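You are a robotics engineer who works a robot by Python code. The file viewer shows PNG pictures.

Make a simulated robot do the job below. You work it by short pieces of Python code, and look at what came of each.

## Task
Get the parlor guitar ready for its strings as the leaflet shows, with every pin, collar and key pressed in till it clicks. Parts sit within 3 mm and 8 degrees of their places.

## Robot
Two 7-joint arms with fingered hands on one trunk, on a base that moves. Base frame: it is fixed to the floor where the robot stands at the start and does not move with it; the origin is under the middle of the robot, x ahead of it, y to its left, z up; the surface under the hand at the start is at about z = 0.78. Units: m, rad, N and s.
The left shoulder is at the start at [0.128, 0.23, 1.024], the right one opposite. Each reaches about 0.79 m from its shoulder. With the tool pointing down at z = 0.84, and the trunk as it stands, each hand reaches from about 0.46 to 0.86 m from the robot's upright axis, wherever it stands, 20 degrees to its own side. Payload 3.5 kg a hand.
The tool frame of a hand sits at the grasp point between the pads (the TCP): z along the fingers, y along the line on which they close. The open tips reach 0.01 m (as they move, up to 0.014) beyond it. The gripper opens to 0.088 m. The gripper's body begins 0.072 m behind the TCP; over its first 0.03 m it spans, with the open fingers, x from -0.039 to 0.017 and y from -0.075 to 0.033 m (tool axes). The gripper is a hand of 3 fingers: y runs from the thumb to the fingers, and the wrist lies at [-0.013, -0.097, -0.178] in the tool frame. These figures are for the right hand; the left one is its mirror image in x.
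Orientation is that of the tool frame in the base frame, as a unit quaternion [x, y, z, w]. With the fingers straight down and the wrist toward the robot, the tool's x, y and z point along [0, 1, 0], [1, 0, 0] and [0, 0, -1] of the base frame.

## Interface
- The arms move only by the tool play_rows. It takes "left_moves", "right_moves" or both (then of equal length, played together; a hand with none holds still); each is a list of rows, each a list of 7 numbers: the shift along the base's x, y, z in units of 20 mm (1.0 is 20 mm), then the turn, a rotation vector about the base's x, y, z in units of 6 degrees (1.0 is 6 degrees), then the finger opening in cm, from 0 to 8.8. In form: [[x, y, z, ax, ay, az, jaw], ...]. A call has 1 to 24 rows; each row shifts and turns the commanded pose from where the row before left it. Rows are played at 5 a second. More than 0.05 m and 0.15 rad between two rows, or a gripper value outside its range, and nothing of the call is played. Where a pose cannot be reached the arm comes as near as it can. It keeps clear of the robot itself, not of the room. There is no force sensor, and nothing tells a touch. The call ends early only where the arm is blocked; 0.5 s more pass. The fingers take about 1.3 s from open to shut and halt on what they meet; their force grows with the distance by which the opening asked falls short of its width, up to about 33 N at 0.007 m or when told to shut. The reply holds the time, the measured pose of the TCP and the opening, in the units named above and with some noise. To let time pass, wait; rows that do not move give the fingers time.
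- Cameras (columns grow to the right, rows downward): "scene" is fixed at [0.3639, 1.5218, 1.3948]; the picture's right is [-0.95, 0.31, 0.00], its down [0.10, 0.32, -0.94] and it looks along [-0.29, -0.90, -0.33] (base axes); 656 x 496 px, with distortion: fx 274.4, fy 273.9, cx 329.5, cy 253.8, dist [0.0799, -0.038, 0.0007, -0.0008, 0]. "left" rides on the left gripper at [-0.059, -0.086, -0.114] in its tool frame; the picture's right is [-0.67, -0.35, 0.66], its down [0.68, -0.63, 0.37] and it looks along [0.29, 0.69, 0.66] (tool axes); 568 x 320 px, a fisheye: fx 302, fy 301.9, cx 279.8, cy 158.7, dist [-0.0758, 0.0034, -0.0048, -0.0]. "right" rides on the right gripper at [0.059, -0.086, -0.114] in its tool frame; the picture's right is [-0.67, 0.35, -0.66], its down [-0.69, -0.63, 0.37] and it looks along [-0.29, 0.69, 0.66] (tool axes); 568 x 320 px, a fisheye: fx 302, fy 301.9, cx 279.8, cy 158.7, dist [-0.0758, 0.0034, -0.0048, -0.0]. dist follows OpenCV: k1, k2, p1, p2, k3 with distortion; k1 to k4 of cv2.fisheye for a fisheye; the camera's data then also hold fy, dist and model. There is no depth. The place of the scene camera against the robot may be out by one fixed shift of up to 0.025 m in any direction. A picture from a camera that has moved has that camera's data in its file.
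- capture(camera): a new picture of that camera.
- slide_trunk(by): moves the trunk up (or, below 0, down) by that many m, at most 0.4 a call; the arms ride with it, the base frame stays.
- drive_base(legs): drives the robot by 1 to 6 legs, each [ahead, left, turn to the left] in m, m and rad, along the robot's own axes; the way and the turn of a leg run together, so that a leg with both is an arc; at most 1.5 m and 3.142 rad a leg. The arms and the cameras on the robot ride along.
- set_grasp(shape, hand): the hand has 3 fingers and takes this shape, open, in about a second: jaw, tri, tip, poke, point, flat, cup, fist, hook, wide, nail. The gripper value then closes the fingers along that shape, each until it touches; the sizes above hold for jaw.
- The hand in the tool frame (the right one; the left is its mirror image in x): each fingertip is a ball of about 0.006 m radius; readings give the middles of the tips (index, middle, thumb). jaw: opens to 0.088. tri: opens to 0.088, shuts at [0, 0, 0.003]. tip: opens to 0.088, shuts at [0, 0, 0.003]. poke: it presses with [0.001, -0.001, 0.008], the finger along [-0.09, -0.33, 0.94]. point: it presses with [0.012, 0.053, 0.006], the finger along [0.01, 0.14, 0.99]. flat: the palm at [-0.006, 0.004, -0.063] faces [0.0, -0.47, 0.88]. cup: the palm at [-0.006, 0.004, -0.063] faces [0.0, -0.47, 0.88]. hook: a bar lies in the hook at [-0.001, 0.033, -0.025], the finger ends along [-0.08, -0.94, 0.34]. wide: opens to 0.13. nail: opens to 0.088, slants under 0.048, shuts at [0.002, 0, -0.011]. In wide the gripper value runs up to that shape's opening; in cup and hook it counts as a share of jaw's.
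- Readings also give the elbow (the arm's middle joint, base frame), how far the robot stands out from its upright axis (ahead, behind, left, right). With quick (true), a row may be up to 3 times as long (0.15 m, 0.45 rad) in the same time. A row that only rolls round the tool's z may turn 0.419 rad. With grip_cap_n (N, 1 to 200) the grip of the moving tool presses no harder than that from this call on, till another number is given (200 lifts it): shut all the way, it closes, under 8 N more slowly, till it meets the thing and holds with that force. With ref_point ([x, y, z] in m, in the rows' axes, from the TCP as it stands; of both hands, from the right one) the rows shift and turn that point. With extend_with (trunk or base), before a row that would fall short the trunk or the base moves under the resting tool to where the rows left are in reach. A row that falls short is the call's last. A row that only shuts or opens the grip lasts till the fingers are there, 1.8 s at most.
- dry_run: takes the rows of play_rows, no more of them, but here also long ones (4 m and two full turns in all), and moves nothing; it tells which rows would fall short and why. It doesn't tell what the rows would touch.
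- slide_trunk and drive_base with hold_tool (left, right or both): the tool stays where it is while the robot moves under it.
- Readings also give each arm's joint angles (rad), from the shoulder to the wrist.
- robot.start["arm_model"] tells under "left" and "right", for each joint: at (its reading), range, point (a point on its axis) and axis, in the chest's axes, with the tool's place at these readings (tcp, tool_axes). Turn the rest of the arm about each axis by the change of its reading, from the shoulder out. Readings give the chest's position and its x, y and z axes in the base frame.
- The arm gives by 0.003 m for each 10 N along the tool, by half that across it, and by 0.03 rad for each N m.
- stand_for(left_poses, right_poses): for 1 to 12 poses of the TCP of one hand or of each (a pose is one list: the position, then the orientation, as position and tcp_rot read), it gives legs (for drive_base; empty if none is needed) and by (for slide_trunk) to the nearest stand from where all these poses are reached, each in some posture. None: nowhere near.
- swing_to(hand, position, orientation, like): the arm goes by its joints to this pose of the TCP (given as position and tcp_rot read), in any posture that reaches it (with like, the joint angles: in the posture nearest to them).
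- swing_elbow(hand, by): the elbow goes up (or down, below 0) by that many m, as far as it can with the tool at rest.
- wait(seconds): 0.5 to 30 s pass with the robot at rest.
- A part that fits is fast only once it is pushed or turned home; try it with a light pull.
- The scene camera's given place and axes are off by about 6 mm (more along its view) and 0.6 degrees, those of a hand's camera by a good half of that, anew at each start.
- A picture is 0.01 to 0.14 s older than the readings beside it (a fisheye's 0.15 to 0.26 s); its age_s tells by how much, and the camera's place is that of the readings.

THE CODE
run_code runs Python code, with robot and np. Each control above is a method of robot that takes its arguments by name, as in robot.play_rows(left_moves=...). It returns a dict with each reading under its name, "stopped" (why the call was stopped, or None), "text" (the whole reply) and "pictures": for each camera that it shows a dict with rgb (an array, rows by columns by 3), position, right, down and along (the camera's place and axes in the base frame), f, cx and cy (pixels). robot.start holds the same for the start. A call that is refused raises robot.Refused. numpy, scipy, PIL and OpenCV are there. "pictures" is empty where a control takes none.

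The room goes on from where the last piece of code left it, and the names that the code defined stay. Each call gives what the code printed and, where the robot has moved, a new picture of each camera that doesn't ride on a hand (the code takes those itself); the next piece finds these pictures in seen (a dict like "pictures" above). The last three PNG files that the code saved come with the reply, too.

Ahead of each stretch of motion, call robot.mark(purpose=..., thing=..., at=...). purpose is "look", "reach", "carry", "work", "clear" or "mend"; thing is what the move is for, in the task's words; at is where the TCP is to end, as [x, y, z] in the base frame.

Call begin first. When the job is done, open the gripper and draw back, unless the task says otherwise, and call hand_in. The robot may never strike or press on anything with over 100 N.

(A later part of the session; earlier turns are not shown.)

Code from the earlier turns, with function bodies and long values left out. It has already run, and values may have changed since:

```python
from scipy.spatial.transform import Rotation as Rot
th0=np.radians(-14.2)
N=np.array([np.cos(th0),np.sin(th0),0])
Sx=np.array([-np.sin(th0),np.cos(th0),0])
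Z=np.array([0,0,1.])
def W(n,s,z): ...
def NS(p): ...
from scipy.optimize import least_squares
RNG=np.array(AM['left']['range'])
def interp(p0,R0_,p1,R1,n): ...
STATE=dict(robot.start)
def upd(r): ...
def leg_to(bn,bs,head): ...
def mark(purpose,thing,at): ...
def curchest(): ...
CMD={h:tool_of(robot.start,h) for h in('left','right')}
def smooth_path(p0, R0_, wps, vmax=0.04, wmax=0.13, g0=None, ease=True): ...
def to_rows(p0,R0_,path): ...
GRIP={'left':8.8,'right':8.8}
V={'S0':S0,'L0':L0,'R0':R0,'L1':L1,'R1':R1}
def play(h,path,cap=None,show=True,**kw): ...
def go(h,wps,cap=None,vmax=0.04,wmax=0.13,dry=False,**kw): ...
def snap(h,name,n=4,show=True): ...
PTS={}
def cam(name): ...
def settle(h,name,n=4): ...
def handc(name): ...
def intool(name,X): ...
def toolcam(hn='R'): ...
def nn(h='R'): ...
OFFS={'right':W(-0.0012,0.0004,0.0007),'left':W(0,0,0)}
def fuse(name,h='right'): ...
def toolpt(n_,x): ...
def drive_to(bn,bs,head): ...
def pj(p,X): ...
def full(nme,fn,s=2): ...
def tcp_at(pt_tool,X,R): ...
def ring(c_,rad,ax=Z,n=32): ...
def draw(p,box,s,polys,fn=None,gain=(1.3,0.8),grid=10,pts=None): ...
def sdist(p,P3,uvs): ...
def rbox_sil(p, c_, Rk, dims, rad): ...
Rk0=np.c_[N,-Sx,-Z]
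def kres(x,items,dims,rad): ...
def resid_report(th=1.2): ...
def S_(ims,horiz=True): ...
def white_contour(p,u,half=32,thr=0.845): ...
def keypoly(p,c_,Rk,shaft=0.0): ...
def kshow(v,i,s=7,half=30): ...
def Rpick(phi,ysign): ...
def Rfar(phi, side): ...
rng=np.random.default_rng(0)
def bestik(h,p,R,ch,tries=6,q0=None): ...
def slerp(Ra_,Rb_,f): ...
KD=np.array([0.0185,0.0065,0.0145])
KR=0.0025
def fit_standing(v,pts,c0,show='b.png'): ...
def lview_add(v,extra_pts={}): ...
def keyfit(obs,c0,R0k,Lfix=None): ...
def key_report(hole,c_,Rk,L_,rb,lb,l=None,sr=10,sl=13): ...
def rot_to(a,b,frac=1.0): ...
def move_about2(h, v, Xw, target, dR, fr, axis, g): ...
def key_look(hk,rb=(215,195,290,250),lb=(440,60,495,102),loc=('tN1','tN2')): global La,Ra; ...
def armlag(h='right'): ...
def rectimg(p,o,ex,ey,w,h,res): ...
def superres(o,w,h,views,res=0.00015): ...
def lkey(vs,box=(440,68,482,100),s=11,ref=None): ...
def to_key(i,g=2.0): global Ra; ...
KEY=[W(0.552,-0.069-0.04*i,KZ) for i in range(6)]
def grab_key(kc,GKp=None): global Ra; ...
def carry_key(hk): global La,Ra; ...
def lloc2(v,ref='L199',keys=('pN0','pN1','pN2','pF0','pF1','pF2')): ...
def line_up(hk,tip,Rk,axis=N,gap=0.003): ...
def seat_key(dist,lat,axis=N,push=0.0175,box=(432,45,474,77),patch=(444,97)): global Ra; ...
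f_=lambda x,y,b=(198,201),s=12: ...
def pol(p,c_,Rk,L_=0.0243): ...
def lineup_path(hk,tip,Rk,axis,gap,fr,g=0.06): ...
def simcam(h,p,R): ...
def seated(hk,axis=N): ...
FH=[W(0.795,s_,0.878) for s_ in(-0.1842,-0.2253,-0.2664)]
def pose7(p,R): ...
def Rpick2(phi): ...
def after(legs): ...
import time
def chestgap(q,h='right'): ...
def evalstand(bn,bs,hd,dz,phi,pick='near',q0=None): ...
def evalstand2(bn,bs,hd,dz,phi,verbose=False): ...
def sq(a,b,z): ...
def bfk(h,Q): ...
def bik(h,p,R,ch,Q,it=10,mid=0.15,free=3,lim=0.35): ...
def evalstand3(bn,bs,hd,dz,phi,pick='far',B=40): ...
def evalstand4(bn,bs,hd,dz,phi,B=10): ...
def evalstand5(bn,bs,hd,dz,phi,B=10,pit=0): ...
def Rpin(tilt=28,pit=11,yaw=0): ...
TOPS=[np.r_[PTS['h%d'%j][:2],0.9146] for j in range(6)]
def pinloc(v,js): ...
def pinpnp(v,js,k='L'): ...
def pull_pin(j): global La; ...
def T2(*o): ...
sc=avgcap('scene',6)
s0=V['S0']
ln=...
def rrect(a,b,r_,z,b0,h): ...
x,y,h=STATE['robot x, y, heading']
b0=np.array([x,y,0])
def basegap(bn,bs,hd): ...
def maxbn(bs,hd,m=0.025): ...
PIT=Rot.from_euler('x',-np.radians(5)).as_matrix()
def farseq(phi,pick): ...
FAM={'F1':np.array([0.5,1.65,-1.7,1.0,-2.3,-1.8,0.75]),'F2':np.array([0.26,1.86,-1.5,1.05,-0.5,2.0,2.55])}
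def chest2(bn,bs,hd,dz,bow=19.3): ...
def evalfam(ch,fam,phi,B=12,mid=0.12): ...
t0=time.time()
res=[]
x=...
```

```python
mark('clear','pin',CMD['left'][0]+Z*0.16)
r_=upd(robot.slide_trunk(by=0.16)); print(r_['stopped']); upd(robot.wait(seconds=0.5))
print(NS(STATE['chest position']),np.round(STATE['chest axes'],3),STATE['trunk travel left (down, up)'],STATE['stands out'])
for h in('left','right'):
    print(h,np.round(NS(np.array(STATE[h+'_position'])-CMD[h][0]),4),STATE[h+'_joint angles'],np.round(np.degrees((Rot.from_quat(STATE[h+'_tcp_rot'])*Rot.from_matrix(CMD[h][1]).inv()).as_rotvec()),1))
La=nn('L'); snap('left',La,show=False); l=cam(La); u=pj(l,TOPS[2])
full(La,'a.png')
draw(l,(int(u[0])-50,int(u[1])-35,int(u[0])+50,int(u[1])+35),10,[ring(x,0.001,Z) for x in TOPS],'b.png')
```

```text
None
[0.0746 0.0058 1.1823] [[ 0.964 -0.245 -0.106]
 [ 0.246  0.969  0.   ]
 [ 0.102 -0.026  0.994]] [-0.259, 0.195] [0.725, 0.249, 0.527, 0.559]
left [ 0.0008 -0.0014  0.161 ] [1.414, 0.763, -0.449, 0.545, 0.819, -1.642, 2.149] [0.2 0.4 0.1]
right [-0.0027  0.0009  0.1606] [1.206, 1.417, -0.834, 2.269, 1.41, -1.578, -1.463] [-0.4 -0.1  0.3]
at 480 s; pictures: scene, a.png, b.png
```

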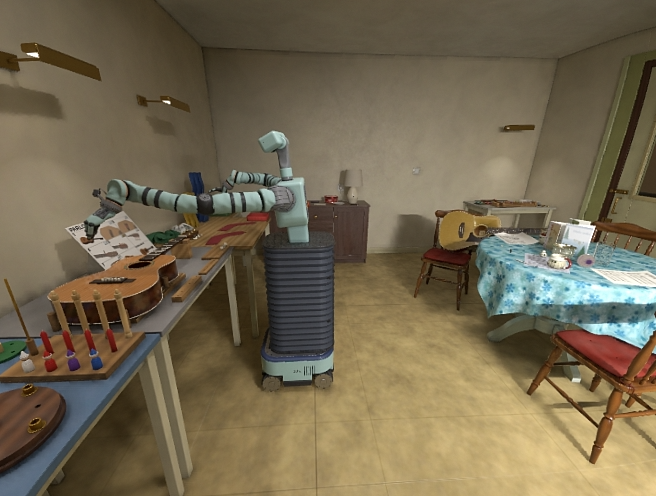

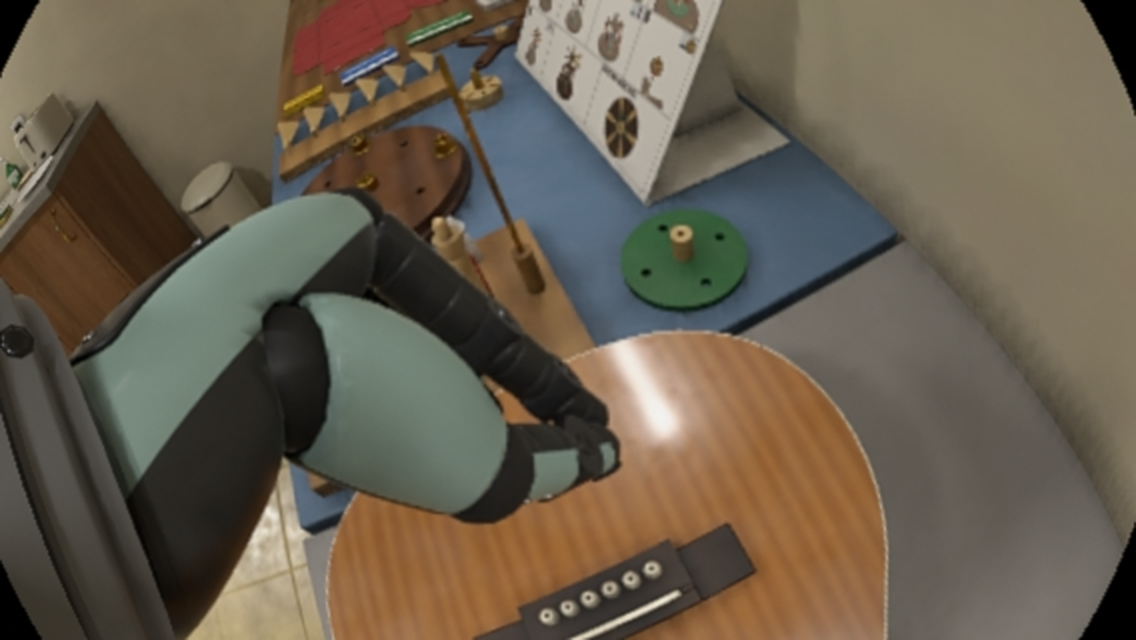

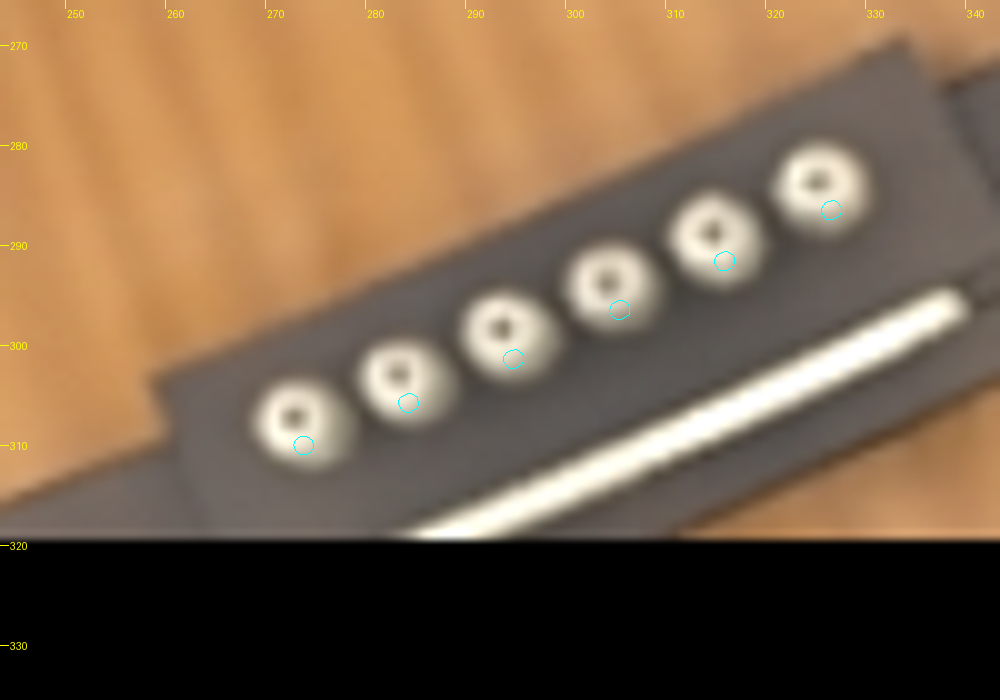

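```python
for h in('left','right'): CMD[h]=(CMD[h][0]+Z*0.16,CMD[h][1])
def basepose():
    x,y,h=STATE['robot x, y, heading']; return np.array([x,y,0]),Rot.from_euler('z',h).as_matrix()
b0,B0=basepose(); c0_,C0_=curchest(); CH_REL=(B0.T@(c0_-b0),B0.T@C0_); print(np.round(CH_REL[0],3),np.round(np.degrees(Rot.from_matrix(CH_REL[1]).as_rotvec()),1))
def standpose(bn,bs,hd): return W(bn,bs,0),Rot.from_euler('z',th0+np.radians(hd)).as_matrix()
def chest3(bn,bs,hd,dz=0):
    b,B=standpose(bn,bs,hd); return b+B@CH_REL[0]+Z*dz,B@CH_REL[1]
t0=time.time(); res=[]
for hd in (62,68,74,80,86,92):
  for bs in (0.04,0.0,-0.04,-0.08,-0.12,-0.16):
    bn=maxbn(bs,hd,0.028)
    for fam in FAM:
        o=evalfam(chest3(bn,bs,hd),fam,36)
        if o: res.append((round(o[0],2),fam,hd,bn,bs,o[1],o[2][0],o[3][0],o[2][-2],o[3][-2]))
print(time.time()-t0,len(res))
for x in sorted(res,key=lambda x:-x[0])[:20]: print(*x)
```

```text
[0.005 0.    1.182] [-0.   6.1  0.1]
6.686313152313232 16
0.43 F1 68 0.235 -0.08 [0.54 0.46 0.54 0.66 0.44 0.47 0.46 0.43] [ 0.2   1.68 -1.65  0.94 -2.33 -1.88  0.81] [ 0.76 -0.23  1.18] [-0.19  1.69 -1.8   1.89 -1.98 -1.31 -2.54] [ 0.74 -0.27  1.19]
0.36 F1 62 0.225 -0.08 [0.5  0.36 0.45 0.61 0.37 0.4  0.5  0.43] [ 0.61  1.61 -1.96  0.86 -2.36 -1.92  0.9 ] [ 0.75 -0.24  1.17] [ 0.13  1.76 -1.98  1.91 -2.11 -1.21 -2.45] [ 0.72 -0.29  1.21]
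0.36 F1 68 0.235 -0.12 [0.46 0.38 0.48 0.69 0.36 0.38 0.42 0.36] [ 0.39  1.71 -1.76  1.03 -2.4  -1.78  0.83] [ 0.76 -0.25  1.19] [ 0.    1.73 -1.91  1.99 -1.98 -1.2  -2.57] [ 0.75 -0.29  1.2 ]
0.34 F1 68 0.21 -0.16 [0.45 0.35 0.45 0.63 0.34 0.35 0.39 0.37] [ 0.48  1.63 -1.74  0.9  -2.42 -1.85  0.98] [ 0.74 -0.28  1.18] [ 0.18  1.78 -1.95  2.02 -2.01 -1.11 -2.48] [ 0.73 -0.32  1.21]
0.27 F1 62 0.225 -0.12 [0.39 0.27 0.37 0.5  0.27 0.32 0.41 0.37] [ 0.71  1.62 -1.94  0.95 -2.47 -1.81  0.94] [ 0.75 -0.27  1.18] [ 0.29  1.79 -2.04  2.   -2.13 -1.08 -2.46] [ 0.73 -0.33  1.22]
0.27 F2 68 0.235 -0.08 [0.33 0.27 0.39 0.64 0.43 0.47 0.53 0.43] [ 0.42  1.66 -1.98  0.94 -0.3   1.91  2.67] [ 0.76 -0.21  1.18] [-0.07  1.68 -1.94  1.88  0.44  1.34 -0.17] [ 0.75 -0.26  1.19]
0.22 F1 74 0.195 -0.16 [0.59 0.59 0.22 0.51 0.41 0.43 0.47 0.43] [ 0.39  1.57 -1.98  0.73 -2.01 -2.05  0.95] [ 0.73 -0.23  1.15] [-0.05  1.74 -1.85  1.94 -1.9  -1.29 -2.46] [ 0.72 -0.28  1.2 ]
0.21 F2 74 0.195 -0.16 [0.3  0.22 0.21 0.5  0.41 0.43 0.48 0.43] [ 0.39  1.57 -1.99  0.73 -0.25  2.06  2.71] [ 0.73 -0.23  1.15] [ 0.03  1.73 -1.94  1.94  0.53  1.31 -0.06] [ 0.72 -0.27  1.2 ]
0.19 F1 74 0.21 -0.12 [0.52 0.54 0.19 0.46 0.47 0.49 0.49 0.45] [ 0.32  1.59 -2.05  0.78 -1.94 -2.07  0.84] [ 0.75 -0.2   1.16] [-0.19  1.68 -1.82  1.88 -1.87 -1.38 -2.51] [ 0.73 -0.25  1.19]
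0.18 F2 74 0.21 -0.12 [0.27 0.25 0.18 0.48 0.48 0.49 0.53 0.45] [-0.03  1.61 -1.44  0.79 -0.4   2.    2.74] [ 0.74 -0.23  1.16] [-0.26  1.68 -1.74  1.88  0.48  1.36 -0.13] [ 0.73 -0.26  1.19]
0.17 F1 62 0.225 -0.16 [0.24 0.17 0.25 0.36 0.17 0.24 0.33 0.32] [ 0.68  1.63 -1.74  1.01 -2.63 -1.73  1.03] [ 0.75 -0.31  1.18] [ 0.41  1.8  -2.05  2.08 -2.14 -0.94 -2.47] [ 0.73 -0.36  1.22]
0.16 F1 74 0.25 -0.04 [0.8  0.76 0.16 0.37 0.63 0.39 0.4  0.34] [-0.07  1.62 -1.76  0.88 -1.99 -2.03  0.64] [ 0.78 -0.16  1.17] [-0.45  1.52 -1.76  1.72 -1.85 -1.54 -2.58] [ 0.75 -0.22  1.16]
0.16 F2 74 0.25 -0.04 [0.52 0.52 0.16 0.37 0.53 0.55 0.59 0.54] [-0.2   1.62 -1.56  0.88 -0.26  2.    2.48] [ 0.77 -0.17  1.17] [-0.5   1.52 -1.69  1.73  0.38  1.52 -0.32] [ 0.75 -0.22  1.16]
0.13 F2 68 0.235 -0.12 [0.19 0.13 0.25 0.49 0.35 0.32 0.39 0.36] [ 0.55  1.69 -1.98  1.03 -0.31  1.79  2.82] [ 0.77 -0.24  1.19] [ 0.12  1.72 -2.05  1.99  0.52  1.23 -0.12] [ 0.75 -0.28  1.2 ]
0.12 F2 62 0.225 -0.08 [0.19 0.12 0.24 0.52 0.37 0.33 0.4  0.43] [ 0.58  1.61 -1.91  0.86 -0.48  1.92  2.81] [ 0.75 -0.24  1.17] [ 0.2   1.76 -2.06  1.91  0.38  1.22  0.01] [ 0.72 -0.29  1.21]
0.02 F2 68 0.21 -0.16 [0.07 0.02 0.13 0.37 0.33 0.26 0.33 0.37] [ 0.53  1.63 -1.81  0.9  -0.42  1.85  2.94] [ 0.74 -0.27  1.18] [ 0.32  1.77 -2.11  2.01  0.53  1.14  0.03] [ 0.73 -0.31  1.21]
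at 480 s; pictures: none, as the robot has not moved
```

```python
def emu(stand):
    b,B=standpose(*stand); b0,B0=basepose(); M=B0@B.T
    return lambda p,R:(b0+M@(p-b),M@R)
PHI=36
RPK=Rpick2(PHI)@PIT; RFK=Rfar(PHI,1)@PIT
def fullseq(k=5,j=0):
    return [(KEY[k]+Z*0.17,RPK),(KEY[k]+Z*0.04,RPK),(KEY[k],RPK),(KEY[k]+Z*0.06,RPK),(W(0.68,-0.27,0.96),slerp(RPK,RFK,0.5)),(W(0.83,-0.25,0.945),RFK),(FH[j]+N*0.04,RFK),(FH[j],RFK)]
def dry(seq,start=None,h='right'):
    rows=to_rows(*(start or CMD[h]),[(p,R,2.0) for p,R in seq]); return robot.dry_run(**{h+'_moves':rows})['text']
for st in [(0.235,-0.08,68),(0.24,-0.06,70)]:
    E=emu(st); seq=[E(*x) for x in fullseq()]
    print(st,np.round(NS(seq[0][0]),2)); print(dry(seq))
```

```text
(0.235, -0.08, 68) [ 0.01 -0.36  0.98]
right hand would fall short: row 1, 2, 3, 4, 5, 6, 7, 8 (row 1: joint 4 at its end (1 is at the shoulder); short by 0.556 m and 2.653 rad; another posture of the arm reaches the last pose; with extend_with the robot looks for a place from which the rows are in reach)
right fingertips at the last pose, as now bent (base frame): [[0.043, -0.58, 0.862], [0.03, -0.575, 0.862], [0.039, -0.577, 0.894]]
(0.24, -0.06, 70) [-0.02 -0.36  0.98]
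right hand would fall short: row 1, 2, 3, 4, 5, 6, 7, 8 (row 1: joint 4 at its end (1 is at the shoulder); short by 0.586 m and 2.635 rad; another posture of the arm reaches the last pose; with extend_with the robot looks for a place from which the rows are in reach)
right fingertips at the last pose, as now bent (base frame): [[0.003, -0.576, 0.862], [-0.01, -0.57, 0.862], [-0.001, -0.573, 0.894]]
at 480 s; pictures: scene
```

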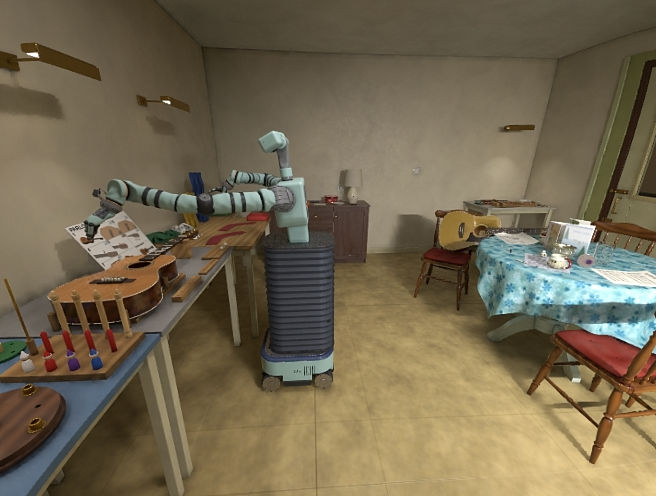

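```python
def famq(ch,fam,p,R,B=12):
    q0={'F1':np.array([-0.1,1.75,-1.8,2.0,-2.0,-1.2,-2.5]),'F2':np.array([-0.07,1.68,-1.94,1.88,0.44,1.34,-0.17])}[fam]
    Q=np.clip(q0+rng.normal(0,0.1,(B,7)),RNG[:,0]+.1,RNG[:,1]-.1); Q,e,m,P=bik('right',p,R,ch,Q,it=25,free=6,mid=0.1)
    j=(m-100*e).argmax(); return Q[j],e[j],m[j]
def jpath(h,q0,q1,n):
    c0,C=curchest(); p,R,_,_=bfk(h,np.array([q0+(q1-q0)*t for t in np.linspace(0,1,n+1)[1:]])); return [(c0+C@a,C@b) for a,b in zip(p,R)]
qn=np.array(STATE['right_joint angles'])
for st in [(0.235,-0.08,68),(0.24,-0.06,70)]:
  for fam in ('F1','F2'):
    E=emu(st); seq=[E(*x) for x in [(KEY[5]+Z*0.11,RPK)]+fullseq()[1:]]
    q1,e,m=famq(curchest(),fam,*seq[0]); jp=jpath('right',qn,q1,14)
    print(st,fam,np.round(q1,2),round(e,4),round(m,2),[np.round(NS(p),2).tolist() for p,R in jp[::3]])
    print('   ',dry(jp[:-1]+seq).split('\n')[0])
```

```text
(0.235, -0.08, 68) F1 [-0.17  2.03 -1.95  2.12 -2.08 -1.45 -2.49] 0.0 0.39 [[0.61, -0.31, 1.11], [0.58, -0.42, 1.04], [0.49, -0.45, 0.96], [0.32, -0.42, 0.89], [0.09, -0.38, 0.89]]
    every row is in reach
(0.235, -0.08, 68) F2 [-0.12  2.03 -1.99  2.12  0.23  1.44 -0.18] 0.0 0.39 [[0.59, -0.27, 1.08], [0.52, -0.31, 0.91], [0.37, -0.35, 0.8], [0.19, -0.36, 0.79], [0.04, -0.36, 0.88]]
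    every row is in reach
(0.24, -0.06, 70) F1 [-0.28  1.94 -1.96  2.05 -2.   -1.56 -2.55] 0.0 0.45 [[0.61, -0.31, 1.11], [0.57, -0.42, 1.02], [0.47, -0.46, 0.93], [0.3, -0.43, 0.86], [0.06, -0.38, 0.88]]
    every row is in reach
(0.24, -0.06, 70) F2 [-0.23  1.94 -2.01  2.05  0.22  1.56 -0.33] 0.0 0.46 [[0.59, -0.27, 1.07], [0.51, -0.31, 0.89], [0.35, -0.34, 0.78], [0.16, -0.35, 0.78], [0.01, -0.36, 0.88]]
    every row is in reach
at 480 s; pictures: scene
```

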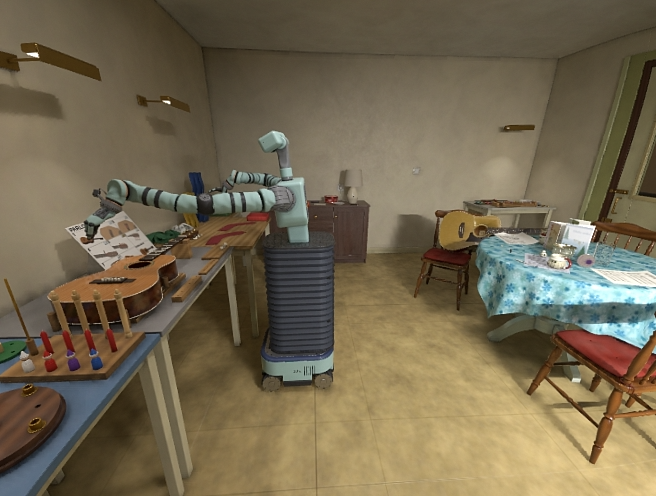

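```python
def testseq(st,fam,k,j,dR=np.eye(3),dRp=np.eye(3)):
    E=emu(st); s0=E(KEY[5]+Z*0.11,RPK); q1,e,m=famq(curchest(),fam,*s0); jp=jpath('right',qn,q1,7)
    Rp=dRp@RPK; Rf=dR@RFK
    seq=[(KEY[k]+Z*0.04,Rp),(KEY[k],Rp),(KEY[k]+Z*0.06,Rp),(W(0.68,-0.27,0.96),slerp(Rp,Rf,0.5)),(W(0.83,-0.25,0.945),Rf),(FH[j]+N*0.04,Rf),(FH[j],Rf),(FH[j]+N*0.02-Sx*0.03,Rf),(W(0.83,-0.27,0.945),Rf),(W(0.68,-0.27,0.96),slerp(Rp,Rf,0.5)),(KEY[k]+Z*0.04,Rp)]
    t=dry(jp+[E(*x) for x in seq]).split('\n')[0]; return 'ok' if t.startswith('every') else t[28:130]
rv=lambda a,d:Rot.from_rotvec(a*np.radians(d)).as_matrix()
for st,fam in [((0.235,-0.08,68),'F1'),((0.24,-0.06,70),'F1'),((0.24,-0.06,70),'F2')]:
    print(st,fam,[testseq(st,fam,k,j) for k,j in((5,0),(4,1),(3,2))])
    for nm,a in(('N',N),('S',Sx),('Z',Z)):
        print('   ',nm,[testseq(st,fam,k,j,rv(a,d),rv(Z,d*0.6)) for d in(-10,10) for k,j in((5,0),(3,2))])
```

```text
(0.235, -0.08, 68) F1 ['ok', 'ok', 'ok']
    N ['ok', 'ok', 'ok', ' row 13, 15 (row 13: the arm is stretched; short by 0.008 m and 0.0 rad; another posture of the arm re']
    S ['ok', 'ok', 'ok', ' row 13, 15 (row 13: joint 6 at its end (1 is at the shoulder); short by 0.028 m and 0.0 rad; another ']
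    Z ['ok', 'ok', 'ok', 'ok']
(0.24, -0.06, 70) F1 ['ok', 'ok', 'ok']
    N ['ok', 'ok', 'ok', ' row 13, 15 (row 13: joint 6 at its end (1 is at the shoulder); short by 0.023 m and 0.0 rad; another ']
    S ['ok', 'ok', ' row 16 (row 16: joint 6 at its end (1 is at the shoulder); short by 0.008 m and 0.0 rad; another post', ' row 13, 15, 16 (row 13: joint 6 at its end (1 is at the shoulder); short by 0.045 m and 0.0 rad; anot']
    Z ['ok', 'ok', 'ok', 'ok']
(0.24, -0.06, 70) F2 ['ok', 'ok', 'ok']
    N ['ok', 'ok', 'ok', ' row 13, 15 (row 13: joint 6 at its end (1 is at the shoulder); short by 0.028 m and 0.0 rad; another ']
    S ['ok', 'ok', 'ok', ' row 13, 15, 16 (row 13: joint 6 at its end (1 is at the shoulder); short by 0.045 m and 0.0 rad; anot']
    Z ['ok', 'ok', 'ok', 'ok']
at 480 s; pictures: scene
```

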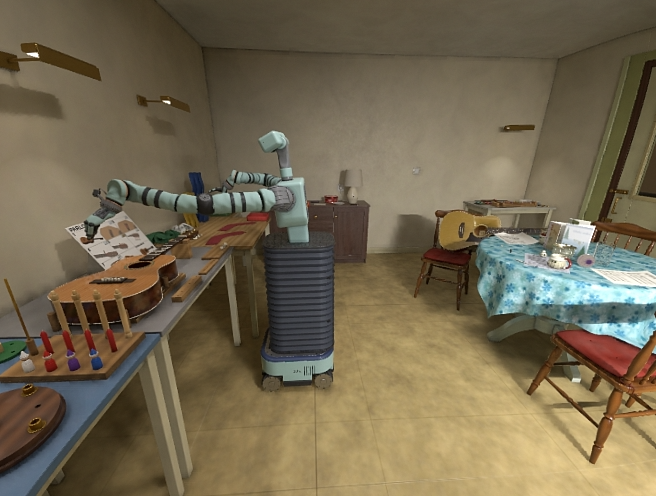

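```python
ST=(0.235,-0.092,68)
x,y,h=STATE['robot x, y, heading']; leg=leg_to(ST[0],ST[1],th0+np.radians(ST[2])); gaps=[]
for t in np.linspace(0,1,11):
    (n_,s_),hd=after([[a*t for a in leg]]); gaps.append(round(basegap(n_,s_,hd),3))
print(gaps)
pl,Rl=CMD['left']
mark('clear','pin',W(0.47,0.33,1.06))
go('left',[(W(0.63,0.42,1.08),Rl,2.5),(W(0.47,0.33,1.06),Rl,5.0)],cap=200)
E=emu(ST); HOV=KEY[5]+Z*0.11; ph,Rh=E(HOV,RPK); q1,e,m=famq(curchest(),'F1',ph,Rh); print(np.round(q1,2),e,m)
mark('reach','key',KEY[5])
r_=upd(robot.swing_to(hand='right',position=[float(a) for a in ph],orientation=[float(a) for a in Rot.from_matrix(Rh).as_quat()],like=[float(a) for a in q1]))
CMD['right']=(ph.copy(),Rh.copy()); print(r_['stopped'],r_['time_s'],STATE['right_joint angles'],np.round(NS(np.array(STATE['right_position'])-ph)*1000,1),NS(STATE['right_elbow']),NS(STATE['chest position']))
for k,j in((5,0),(3,2)): print(dry([E(*x) for x in fullseq(k,j)[1:]]).split('\n')[0])
```

```text
[np.float64(0.18), np.float64(0.17), np.float64(0.153), np.float64(0.132), np.float64(0.114), np.float64(0.095), np.float64(0.078), np.float64(0.064), np.float64(0.051), np.float64(0.04), np.float64(0.031)]
t 482.2 rows 11 pos [0.6351 0.4215 1.081 ] open 0.0296 q [0.845, 0.752, -0.016, 1.733, 1.45, -2.875, 3.023] elb [0.33 0.42 1.05]
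[-0.17  2.05 -1.92  2.16 -2.09 -1.4  -2.49] 2.263374105920667e-16 0.3541620063129929
None 486.4 [-0.243, 2.042, -1.852, 2.162, -2.068, -1.412, -2.505] [0.3 0.5 0.2] [ 0.116  -0.5125  1.2922] [0.0722 0.0058 1.1829]
every row is in reach
every row is in reach
at 486 s; pictures: scene
```

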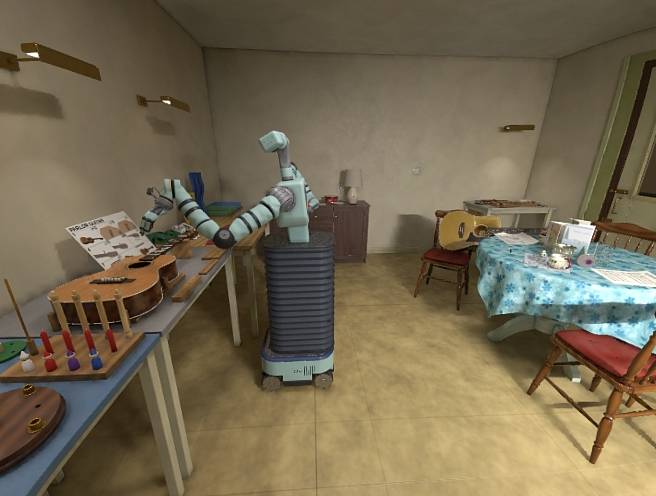

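```python
CMD['left']=(np.array(STATE['left_position']),Rot.from_quat(STATE['left_tcp_rot']).as_matrix()); GRIP['left']=3.0
mark('reach','key',KEY[5])
drive_to(ST[0],ST[1],th0+np.radians(ST[2]))
print(NS(CMD['right'][0]),NS(STATE['right_position']),STATE['right_joint angles'],NS(STATE['right_elbow']),STATE['right_opening'])
Ra=nn('R'); snap('right',Ra)
r=cam(Ra); pl=[]
for k in(3,4,5): pl+=keypoly(r,KEY[k],Rk0)[:1]
draw(r,(0,0,568,320),2,pl,'a.png',grid=50)
```

```text
leg [ 0.089 -0.184  1.19 ]
None 489.9
base [ 0.2338 -0.092   0.    ] 68.57369475791512
[ 0.5526 -0.2658  0.9238] [ 0.5526 -0.2674  0.9221] [-0.243, 2.042, -1.852, 2.162, -2.066, -1.414, -2.505] [ 0.7356 -0.2406  1.2953] 0.019
R260 hand [ 0.5527 -0.2687  0.9242] -cmd mm [ 0.12 -2.9   0.41] rot mrad [-1.  -0.1 -9.3]
at 490 s; pictures: scene, a.png
```

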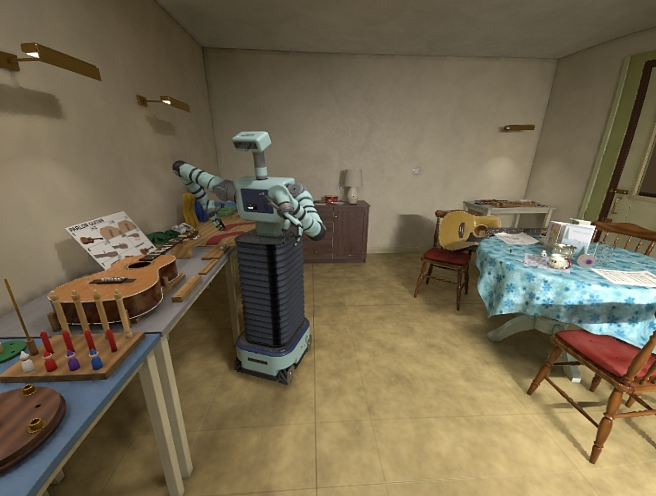

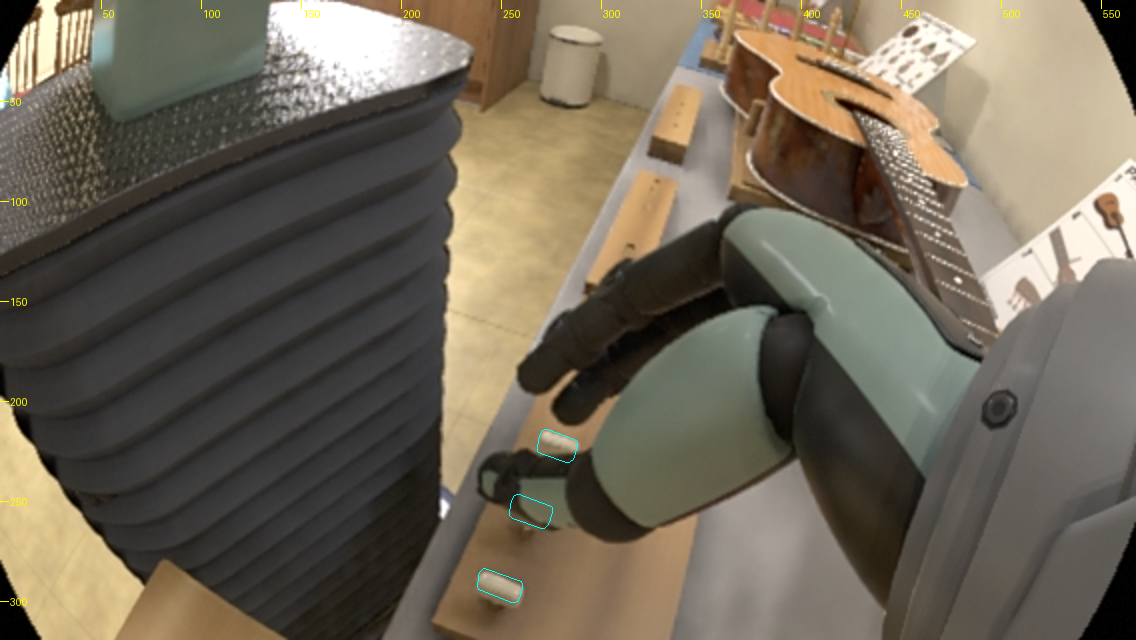

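```python
tp,tR=V[Ra]['hand']; pm=(tp+np.array(STATE['right_position']))/2; Rm=slerp(tR,Rot.from_quat(STATE['right_tcp_rot']).as_matrix(),0.5)
print(NS(pm),np.round(NS(Rot.from_matrix(Rm@RPK.T).as_rotvec())*1000,1),np.round(NS(Rot.from_matrix(tR@RPK.T).as_rotvec())*1000,1))
# commanded pose, from the planned one and the landing place
CMD['right']=(pm.copy(),Rot.from_rotvec(Z*(Rot.from_matrix(Rm@RPK.T).as_rotvec()@Z)).as_matrix()@RPK); OFFS['right']=np.zeros(3)
fuse(Ra); r=cam(Ra)
S_([draw(r,(int(u[0])-22,int(u[1])-18,int(u[0])+22,int(u[1])+22),14,keypoly(r,KEY[k],Rk0),grid=5) for k in(5,3) for u in[pj(r,KEY[k])]]).save('a.png')
GKF=np.array([-0.0015,-0.0012,0.0028])
for off in [(0,0,0.03),(0.005,0,0.03),(0.01,0,0.03),(0.006,0,0.022)]: print(off,np.round(pj(toolcam(),GKF+np.array(off))))
```

```text
[ 0.5526 -0.268   0.9232] [-1.6  0.6  1.6] [-1.  -0.   0.8]
(0, 0, 0.03) [234. 228.]
(0.005, 0, 0.03) [228. 223.]
(0.01, 0, 0.03) [222. 218.]
(0.006, 0, 0.022) [234. 219.]
at 490 s; pictures: a.png
```

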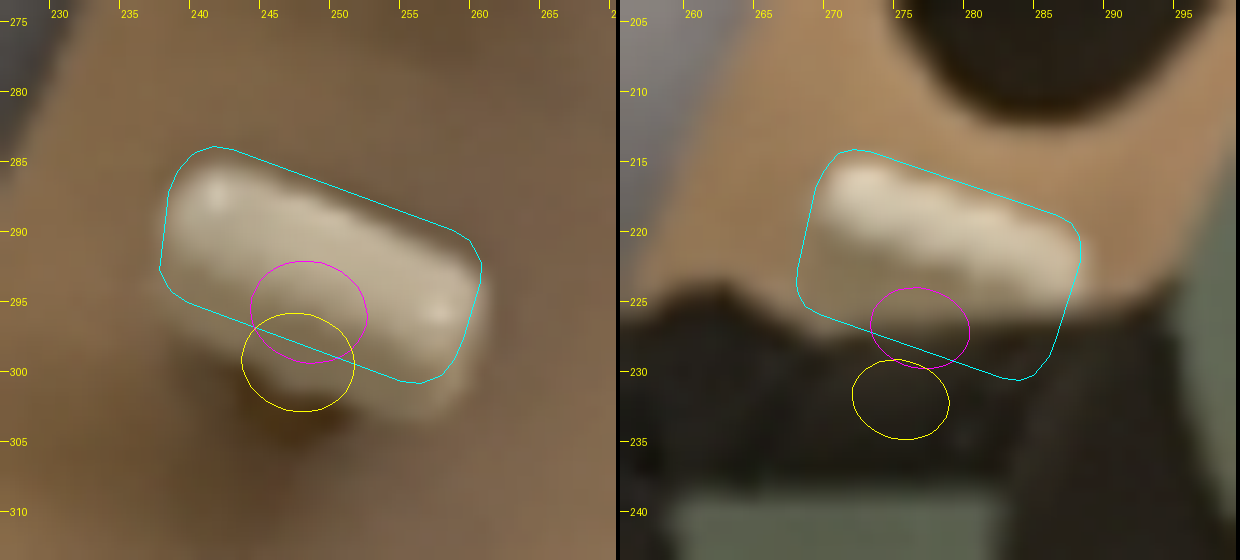

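```python
u=pj(r,KEY[5]); bx=(int(u[0])-22,int(u[1])-18)
pts=[f_(*q,b=bx,s=14) for q in [(215,160),(300,188),(400,228),(465,255),(490,300),(478,370),(430,424),(380,412),(160,230),(160,290),(180,178)]]
kc5,Rk5=fit_standing(Ra,pts,KEY[5],show='c.png')
def key_hover(kc,Rk,via=(),g=2.0,off=(0.008,0,0.03)):
    global Ra
    yaw=np.arctan2(np.cross(Rk0[:,0],Rk[:,0])@Z,Rk0[:,0]@Rk[:,0]); Rp=rv(Z,np.degrees(yaw))@RPK
    hov=tcp_at(GKF+np.array(off),kc,Rp)-OFFS['right']
    mark('reach','key',tcp_at(GKF,kc,Rp))
    go('right',list(via)+[(hov,Rp,g)],vmax=0.03)
    Ra=nn('R'); settle('right',Ra); fuse(Ra)
    print(STATE['right_opening'],STATE['right_fingertips'])
    full(Ra,'a.png')
    p=cam(Ra); u=pj(p,kc); b=(int(u[0])-32,int(u[1])-30,int(u[0])+32,int(u[1])+30); print('box',b)
    draw(p,b,12,keypoly(p,kc,Rk),'b.png',grid=5); return b
bx=key_hover(kc5,Rk5)
```

```text
key [ 0.5526 -0.2702  0.8138] yaw deg -2.0 [ 0.4  0.2  0.3  0.3  0.5  1.   1.4  1.1  0.7  0.3  0.6 -0.4] tcp [ 0.5526 -0.268   0.9232]
t 491.8 rows 5 pos [ 0.578  -0.2739  0.8374] open 0.019 q [-0.197, 1.78, -1.78, 1.909, -1.976, -1.368, -2.447] elb [ 0.75 -0.27  1.22]
R261 hand [ 0.5781 -0.273   0.8375] -cmd mm [ 0.98 -0.27  1.01] rot mrad [-0.1  0.9  1.8]
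0.019 [[0.0044, 0.0158, 0.0046], [-0.0091, 0.0164, 0.0027], [0.0003, -0.0156, 0.0017]]
box (191, 189, 255, 249)
at 492 s; pictures: scene, c.png, a.png, b.png
```

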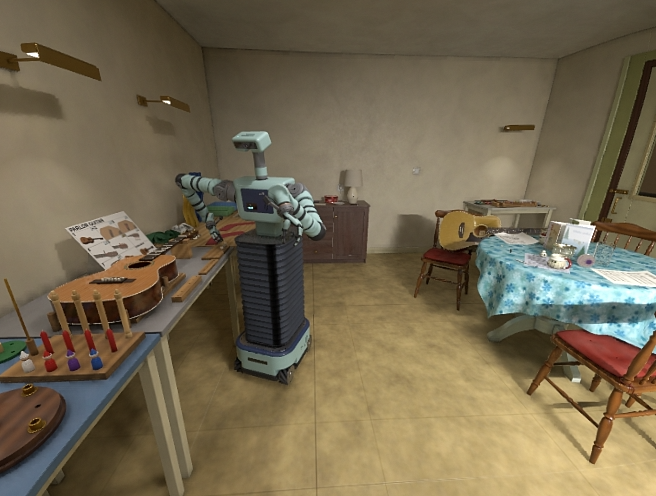

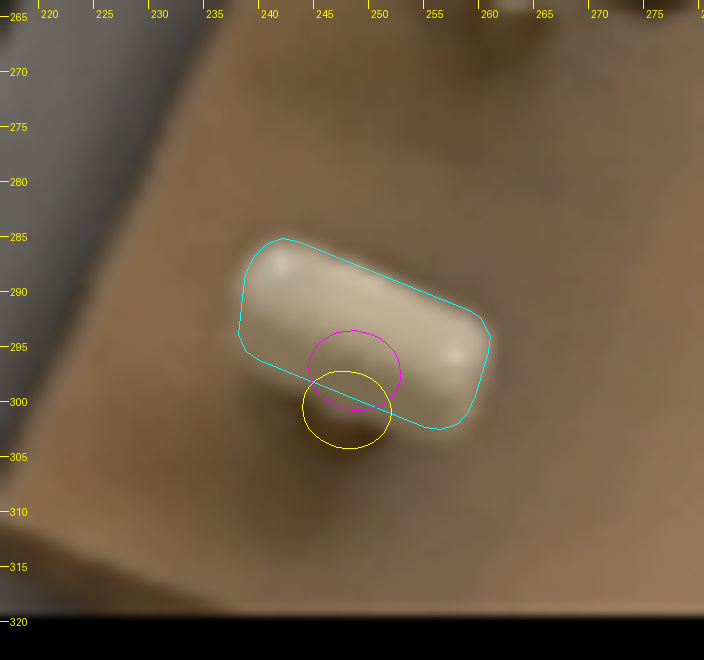

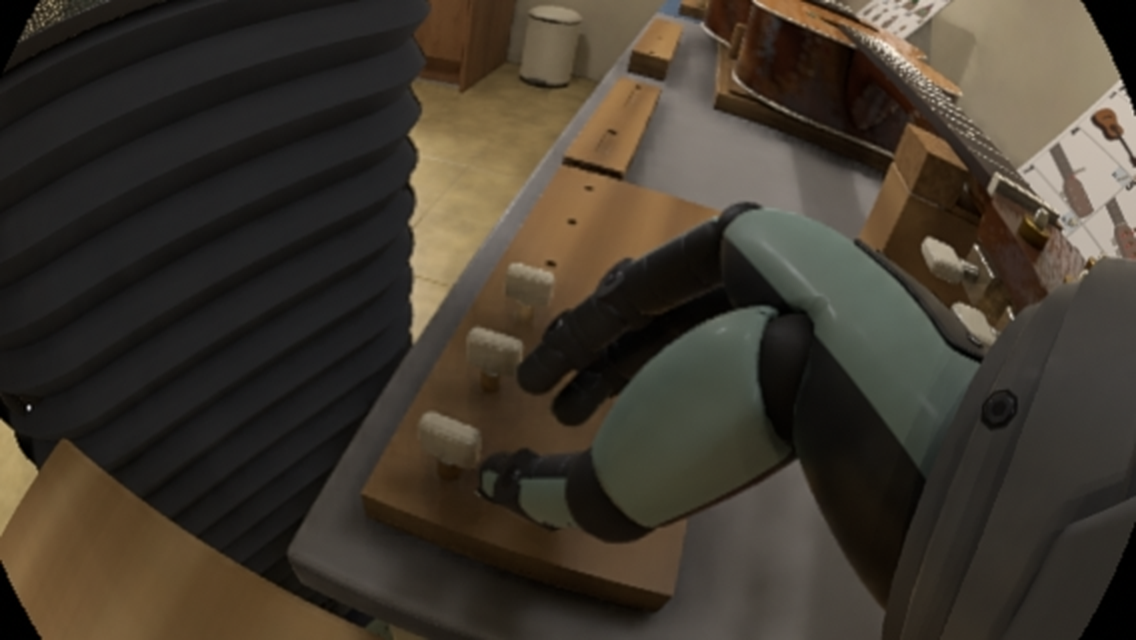

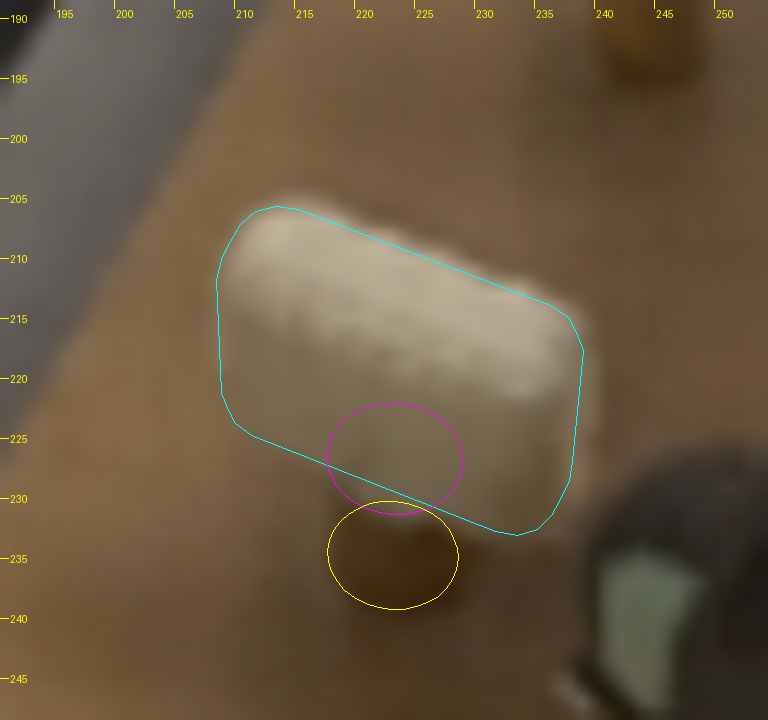

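```python
pts0=pts
pts=[f_(*q,b=bx,s=12) for q in [(290,199),(400,233),(530,281),(580,311),(595,380),(584,480),(520,538),(400,500),(260,440),(218,390),(216,290),(240,220)]]
def fit2(obs,c0):
    def f(x):
        Rk=rv(Z,x[3])@Rk0; c_=c0+W(*(x[:3]*1e-3))
        return np.concatenate([np.array(sdist(cam(v),rbox_sil(cam(v),c_,Rk,KD,KR),p_))-x[4] for v,p_ in obs])
    s_=least_squares(f,np.zeros(5)); print(np.round(NS(c0+W(*(s_.x[:3]*1e-3))),4),np.round(s_.x[3:],1),np.round(s_.fun,1))
fit2([('R260',pts0),(Ra,pts)],kc5)
kc,Rk=fit_standing(Ra,pts,kc5)
print(np.round(NS(handc(Ra)[0]-CMD['right'][0])*1000,1))
```

```text
[ 0.5531 -0.2709  0.8152] [-2.6  0.6] [ 0.1 -0.2 -0.2 -0.2 -0.6 -0.1  0.3  0.3  0.5 -0.   0.5 -0.3  0.2  0.4  0.   0.2  0.2 -0.3  0.1 -0.2 -0.1 -0.2 -0.3]
key [ 0.5528 -0.2698  0.8138] yaw deg -0.2 [ 0.6  0.7  0.6  0.3  0.7  0.8  0.9  1.   0.3  0.7  0.5  0.5 -0. ] tcp [ 0.5777 -0.2732  0.8372]
[ 0.6 -0.5  0.7]
at 492 s; pictures: b.png
```

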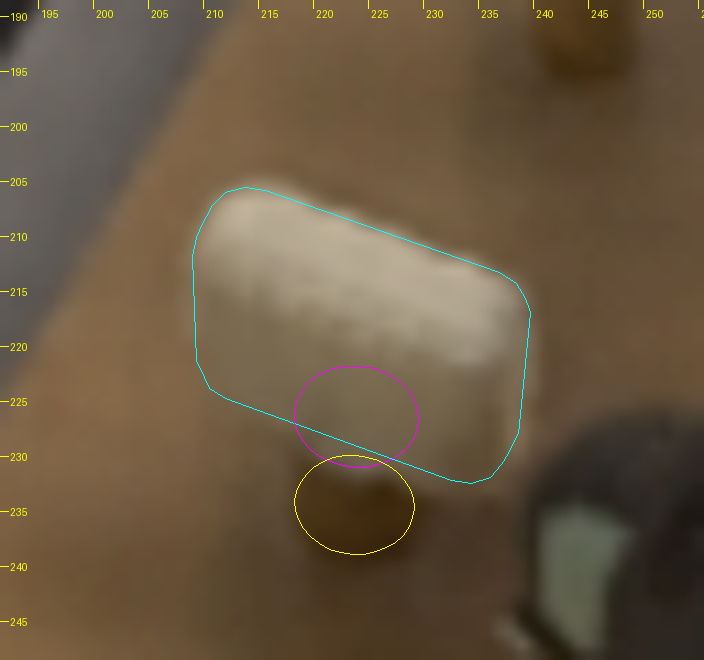

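```python
GKF=np.array([-0.0015,-0.0008,0.003])
def grab_far(kc):
    global Ra
    tz=handc(Ra)[1][:,2]
    path=move_about2('right',Ra,toolpt(Ra,GKF),kc,np.eye(3),[(0.5,0.3),(0.85,0.62),(1,0.88),(1,1)],tz,GRIP['right'])
    path=[(p,R,g) for (p,R,_),g in zip(path,(2.0,1.8,1.6,1.6))]
    play('right',path)
    play('right',[(CMD['right'][0],CMD['right'][1],0.06)],cap=5,show=False)
    Ra=nn('R'); settle('right',Ra); fuse(Ra); print(STATE['right_opening'],STATE['right_fingertips'])
    print('key in tool',np.round(intool(Ra,kc)*1000,1))
    p=cam(Ra); draw(p,(225,185,305,265),10,keypoly(p,kc,Rk,0.008),'b.png',grid=5,gain=(1.7,0.65))
kc=W(0.5529,-0.2702,0.8142); Rk=rv(Z,-1.8)@Rk0
grab_far(kc)
```

```text
t 493.6 rows 4 pos [ 0.5536 -0.2694  0.8177] open 0.016 q [-0.206, 1.707, -1.777, 1.927, -1.955, -1.297, -2.553] elb [ 0.75 -0.27  1.2 ]
R262 hand [ 0.5518 -0.2694  0.8182] -cmd mm [-1.07 -0.15  1.27] rot mrad [-0.6  0.6  4.2]
0.0034 [[0.0058, 0.0054, 0.0036], [-0.0087, 0.0079, 0.003], [0.0003, -0.01, 0.002]]
key in tool [-2.1 -1.1  2.6]
at 495 s; pictures: scene, b.png
```

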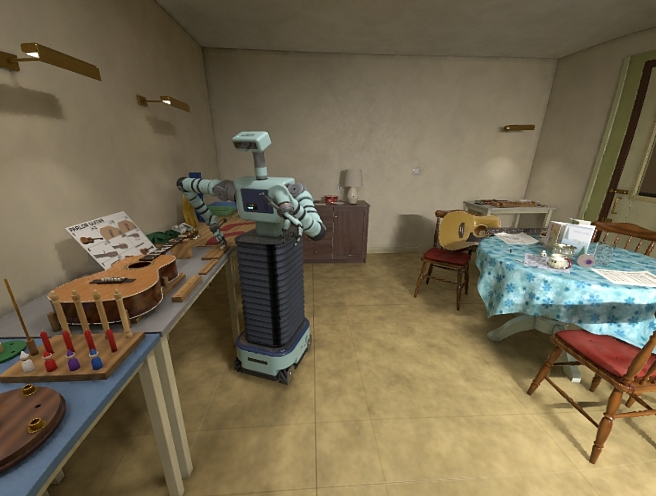

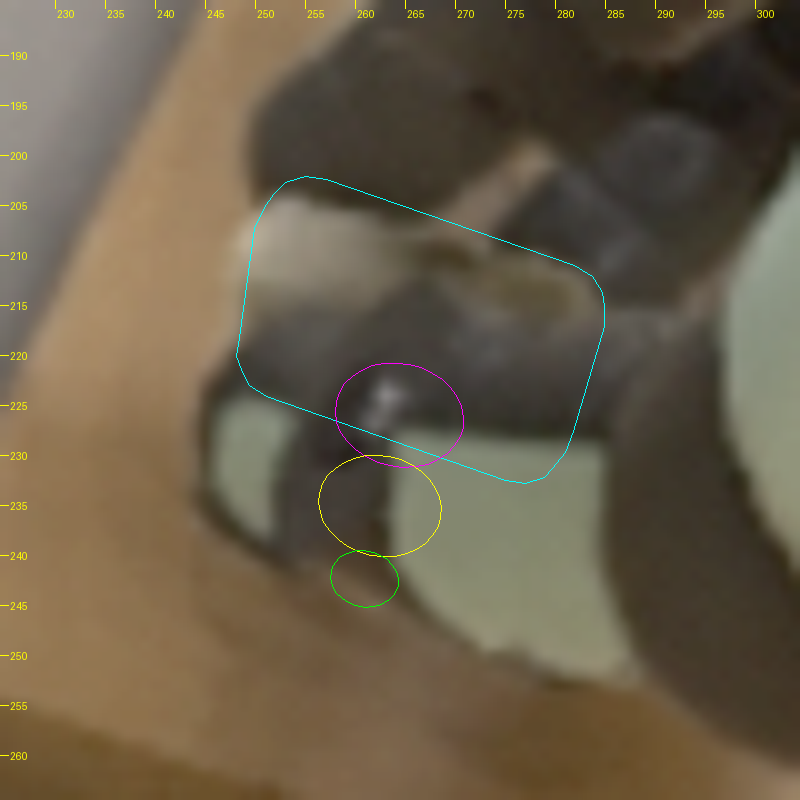

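```python
KF=dict(c=np.array([-0.0019,-0.002,0.0027]),R=handc(Ra)[1].T@Rk,L=0.0243); print(np.round(KF['R'],3))
TIPF=KF['c']+KF['R'][:,2]*KF['L']
print({k:np.round(NS(PTS[k]),4).tolist() for k in PTS if k[:2] in('pN','pF','tN','tF')})
HP=[(TIPF,0.002),((0.005,0.008,0.003),0.007),((-0.009,0.008,0.003),0.007),((0,-0.01,0.002),0.007),((0.005,0.03,-0.02),0.01),((-0.012,0.03,-0.02),0.01),((0.005,0.028,-0.05),0.012),((-0.014,0.025,-0.05),0.012),((0,-0.03,-0.035),0.016),((-0.01,0.01,-0.08),0.028),((-0.01,-0.025,-0.09),0.03),((-0.013,-0.055,-0.122),0.042),((-0.013,-0.097,-0.178),0.052),((0.059,-0.086,-0.12),0.025)]
BOXES=[((0.688,-0.292,0.865),(0.796,-0.14,0.9025)),((0.724,-0.275,0.9),(0.785,-0.175,0.917)),((0.70,-0.115,0.78),(0.81,-0.07,0.92)),((0.3,-1,0.7),(1.2,0.6,0.781)),((0.515,-0.30,0.78),(0.63,-0.04,0.7976)),((0.9,-0.56,0.78),(1.14,-0.35,0.84))]
def clear(p,R,skip=0):
    o=[]
    for X,r_ in HP[skip:]:
        x=NS(p+R@np.array(X)); o.append(min(np.linalg.norm(np.maximum(0,np.maximum(np.array(lo)-x,x-np.array(hi)))) for lo,hi in BOXES)-r_)
        if x[1]>-0.2-r_: o[-1]=min(o[-1],((0.94-x[0])+(x[2]-0.8)*0.56)/1.146-r_)
    return round(min(o),3),int(np.argmin(o))+skip
def carry_wps(j,gap=0.016):
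    p0,R0_=CMD['right']; a=NS(p0)
    Rt=np.c_[Sx*np.sign((RFK@KF['R'][:,0])@Sx),-Z,-N]; Rt[:,1]=np.cross(Rt[:,2],Rt[:,0]); Rf=Rt@KF['R'].T
    tg=tcp_at(TIPF,FH[j]+N*gap,Rf)-OFFS['right']; b=NS(tg); g=0.06
    return [(p0+Z*0.045+N*0.003,R0_,g),(W(0.595,a[1]+0.1*(b[1]-a[1]),0.925),slerp(R0_,Rf,0.15),g),(W(0.70,a[1]+0.4*(b[1]-a[1]),0.962),slerp(R0_,Rf,0.55),g),(W(0.805,a[1]+0.8*(b[1]-a[1]),0.948),slerp(R0_,Rf,0.92),g),(tg+W(0.002,0,0.028),Rf,g),(tg,Rf,g)]
wp=carry_wps(0); path=smooth_path(*CMD['right'],wp,0.04,0.13,g0=0.06)
print(len(path),[clear(p,R) for p,R,g in path])
print(dry([(p,R) for p,R,g in path[1::2]]+[path[-1][:2]]).split('\n')[0])
print('pick key3',clear(tcp_at(GKF,KEY[3],RPK),RPK,4),'press tF0',clear(tcp_at(TIPF,FH[0]-N*0.008,RFK),RFK,1))
```

```text
[[-0.809 -0.    -0.588]
 [ 0.051 -0.996 -0.07 ]
 [-0.586 -0.087  0.806]]
{'pN0': [0.7321, -0.1839, 0.9157], 'pN1': [0.7316, -0.2247, 0.9153], 'pN2': [0.7315, -0.2659, 0.9153], 'pF0': [0.7784, -0.184, 0.9152], 'pF2': [0.7783, -0.2664, 0.9155], 'pF1': [0.7776, -0.2248, 0.9152], 'tN0': [0.7148, -0.1842, 0.878], 'tN1': [0.7146, -0.2254, 0.8782], 'tN2': [0.7143, -0.2664, 0.8784]}
20 [(np.float64(0.009), 0), (np.float64(0.043), 0), (np.float64(0.04), 9), (np.float64(0.046), 9), (np.float64(0.04), 7), (np.float64(0.031), 5), (np.float64(0.023), 5), (np.float64(0.021), 5), (np.float64(0.017), 5), (np.float64(0.012), 5), (np.float64(0.013), 5), (np.float64(0.008), 5), (np.float64(0.004), 5), (np.float64(0.0), 5), (np.float64(0.003), 5), (np.float64(0.013), 5), (np.float64(0.018), 2), (np.float64(0.013), 0), (np.float64(0.014), 0), (np.float64(0.013), 0)]
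every row is in reach
pick key3 (np.float64(-0.001), 12) press tF0 (np.float64(0.005), 2)
at 495 s; pictures: scene
```

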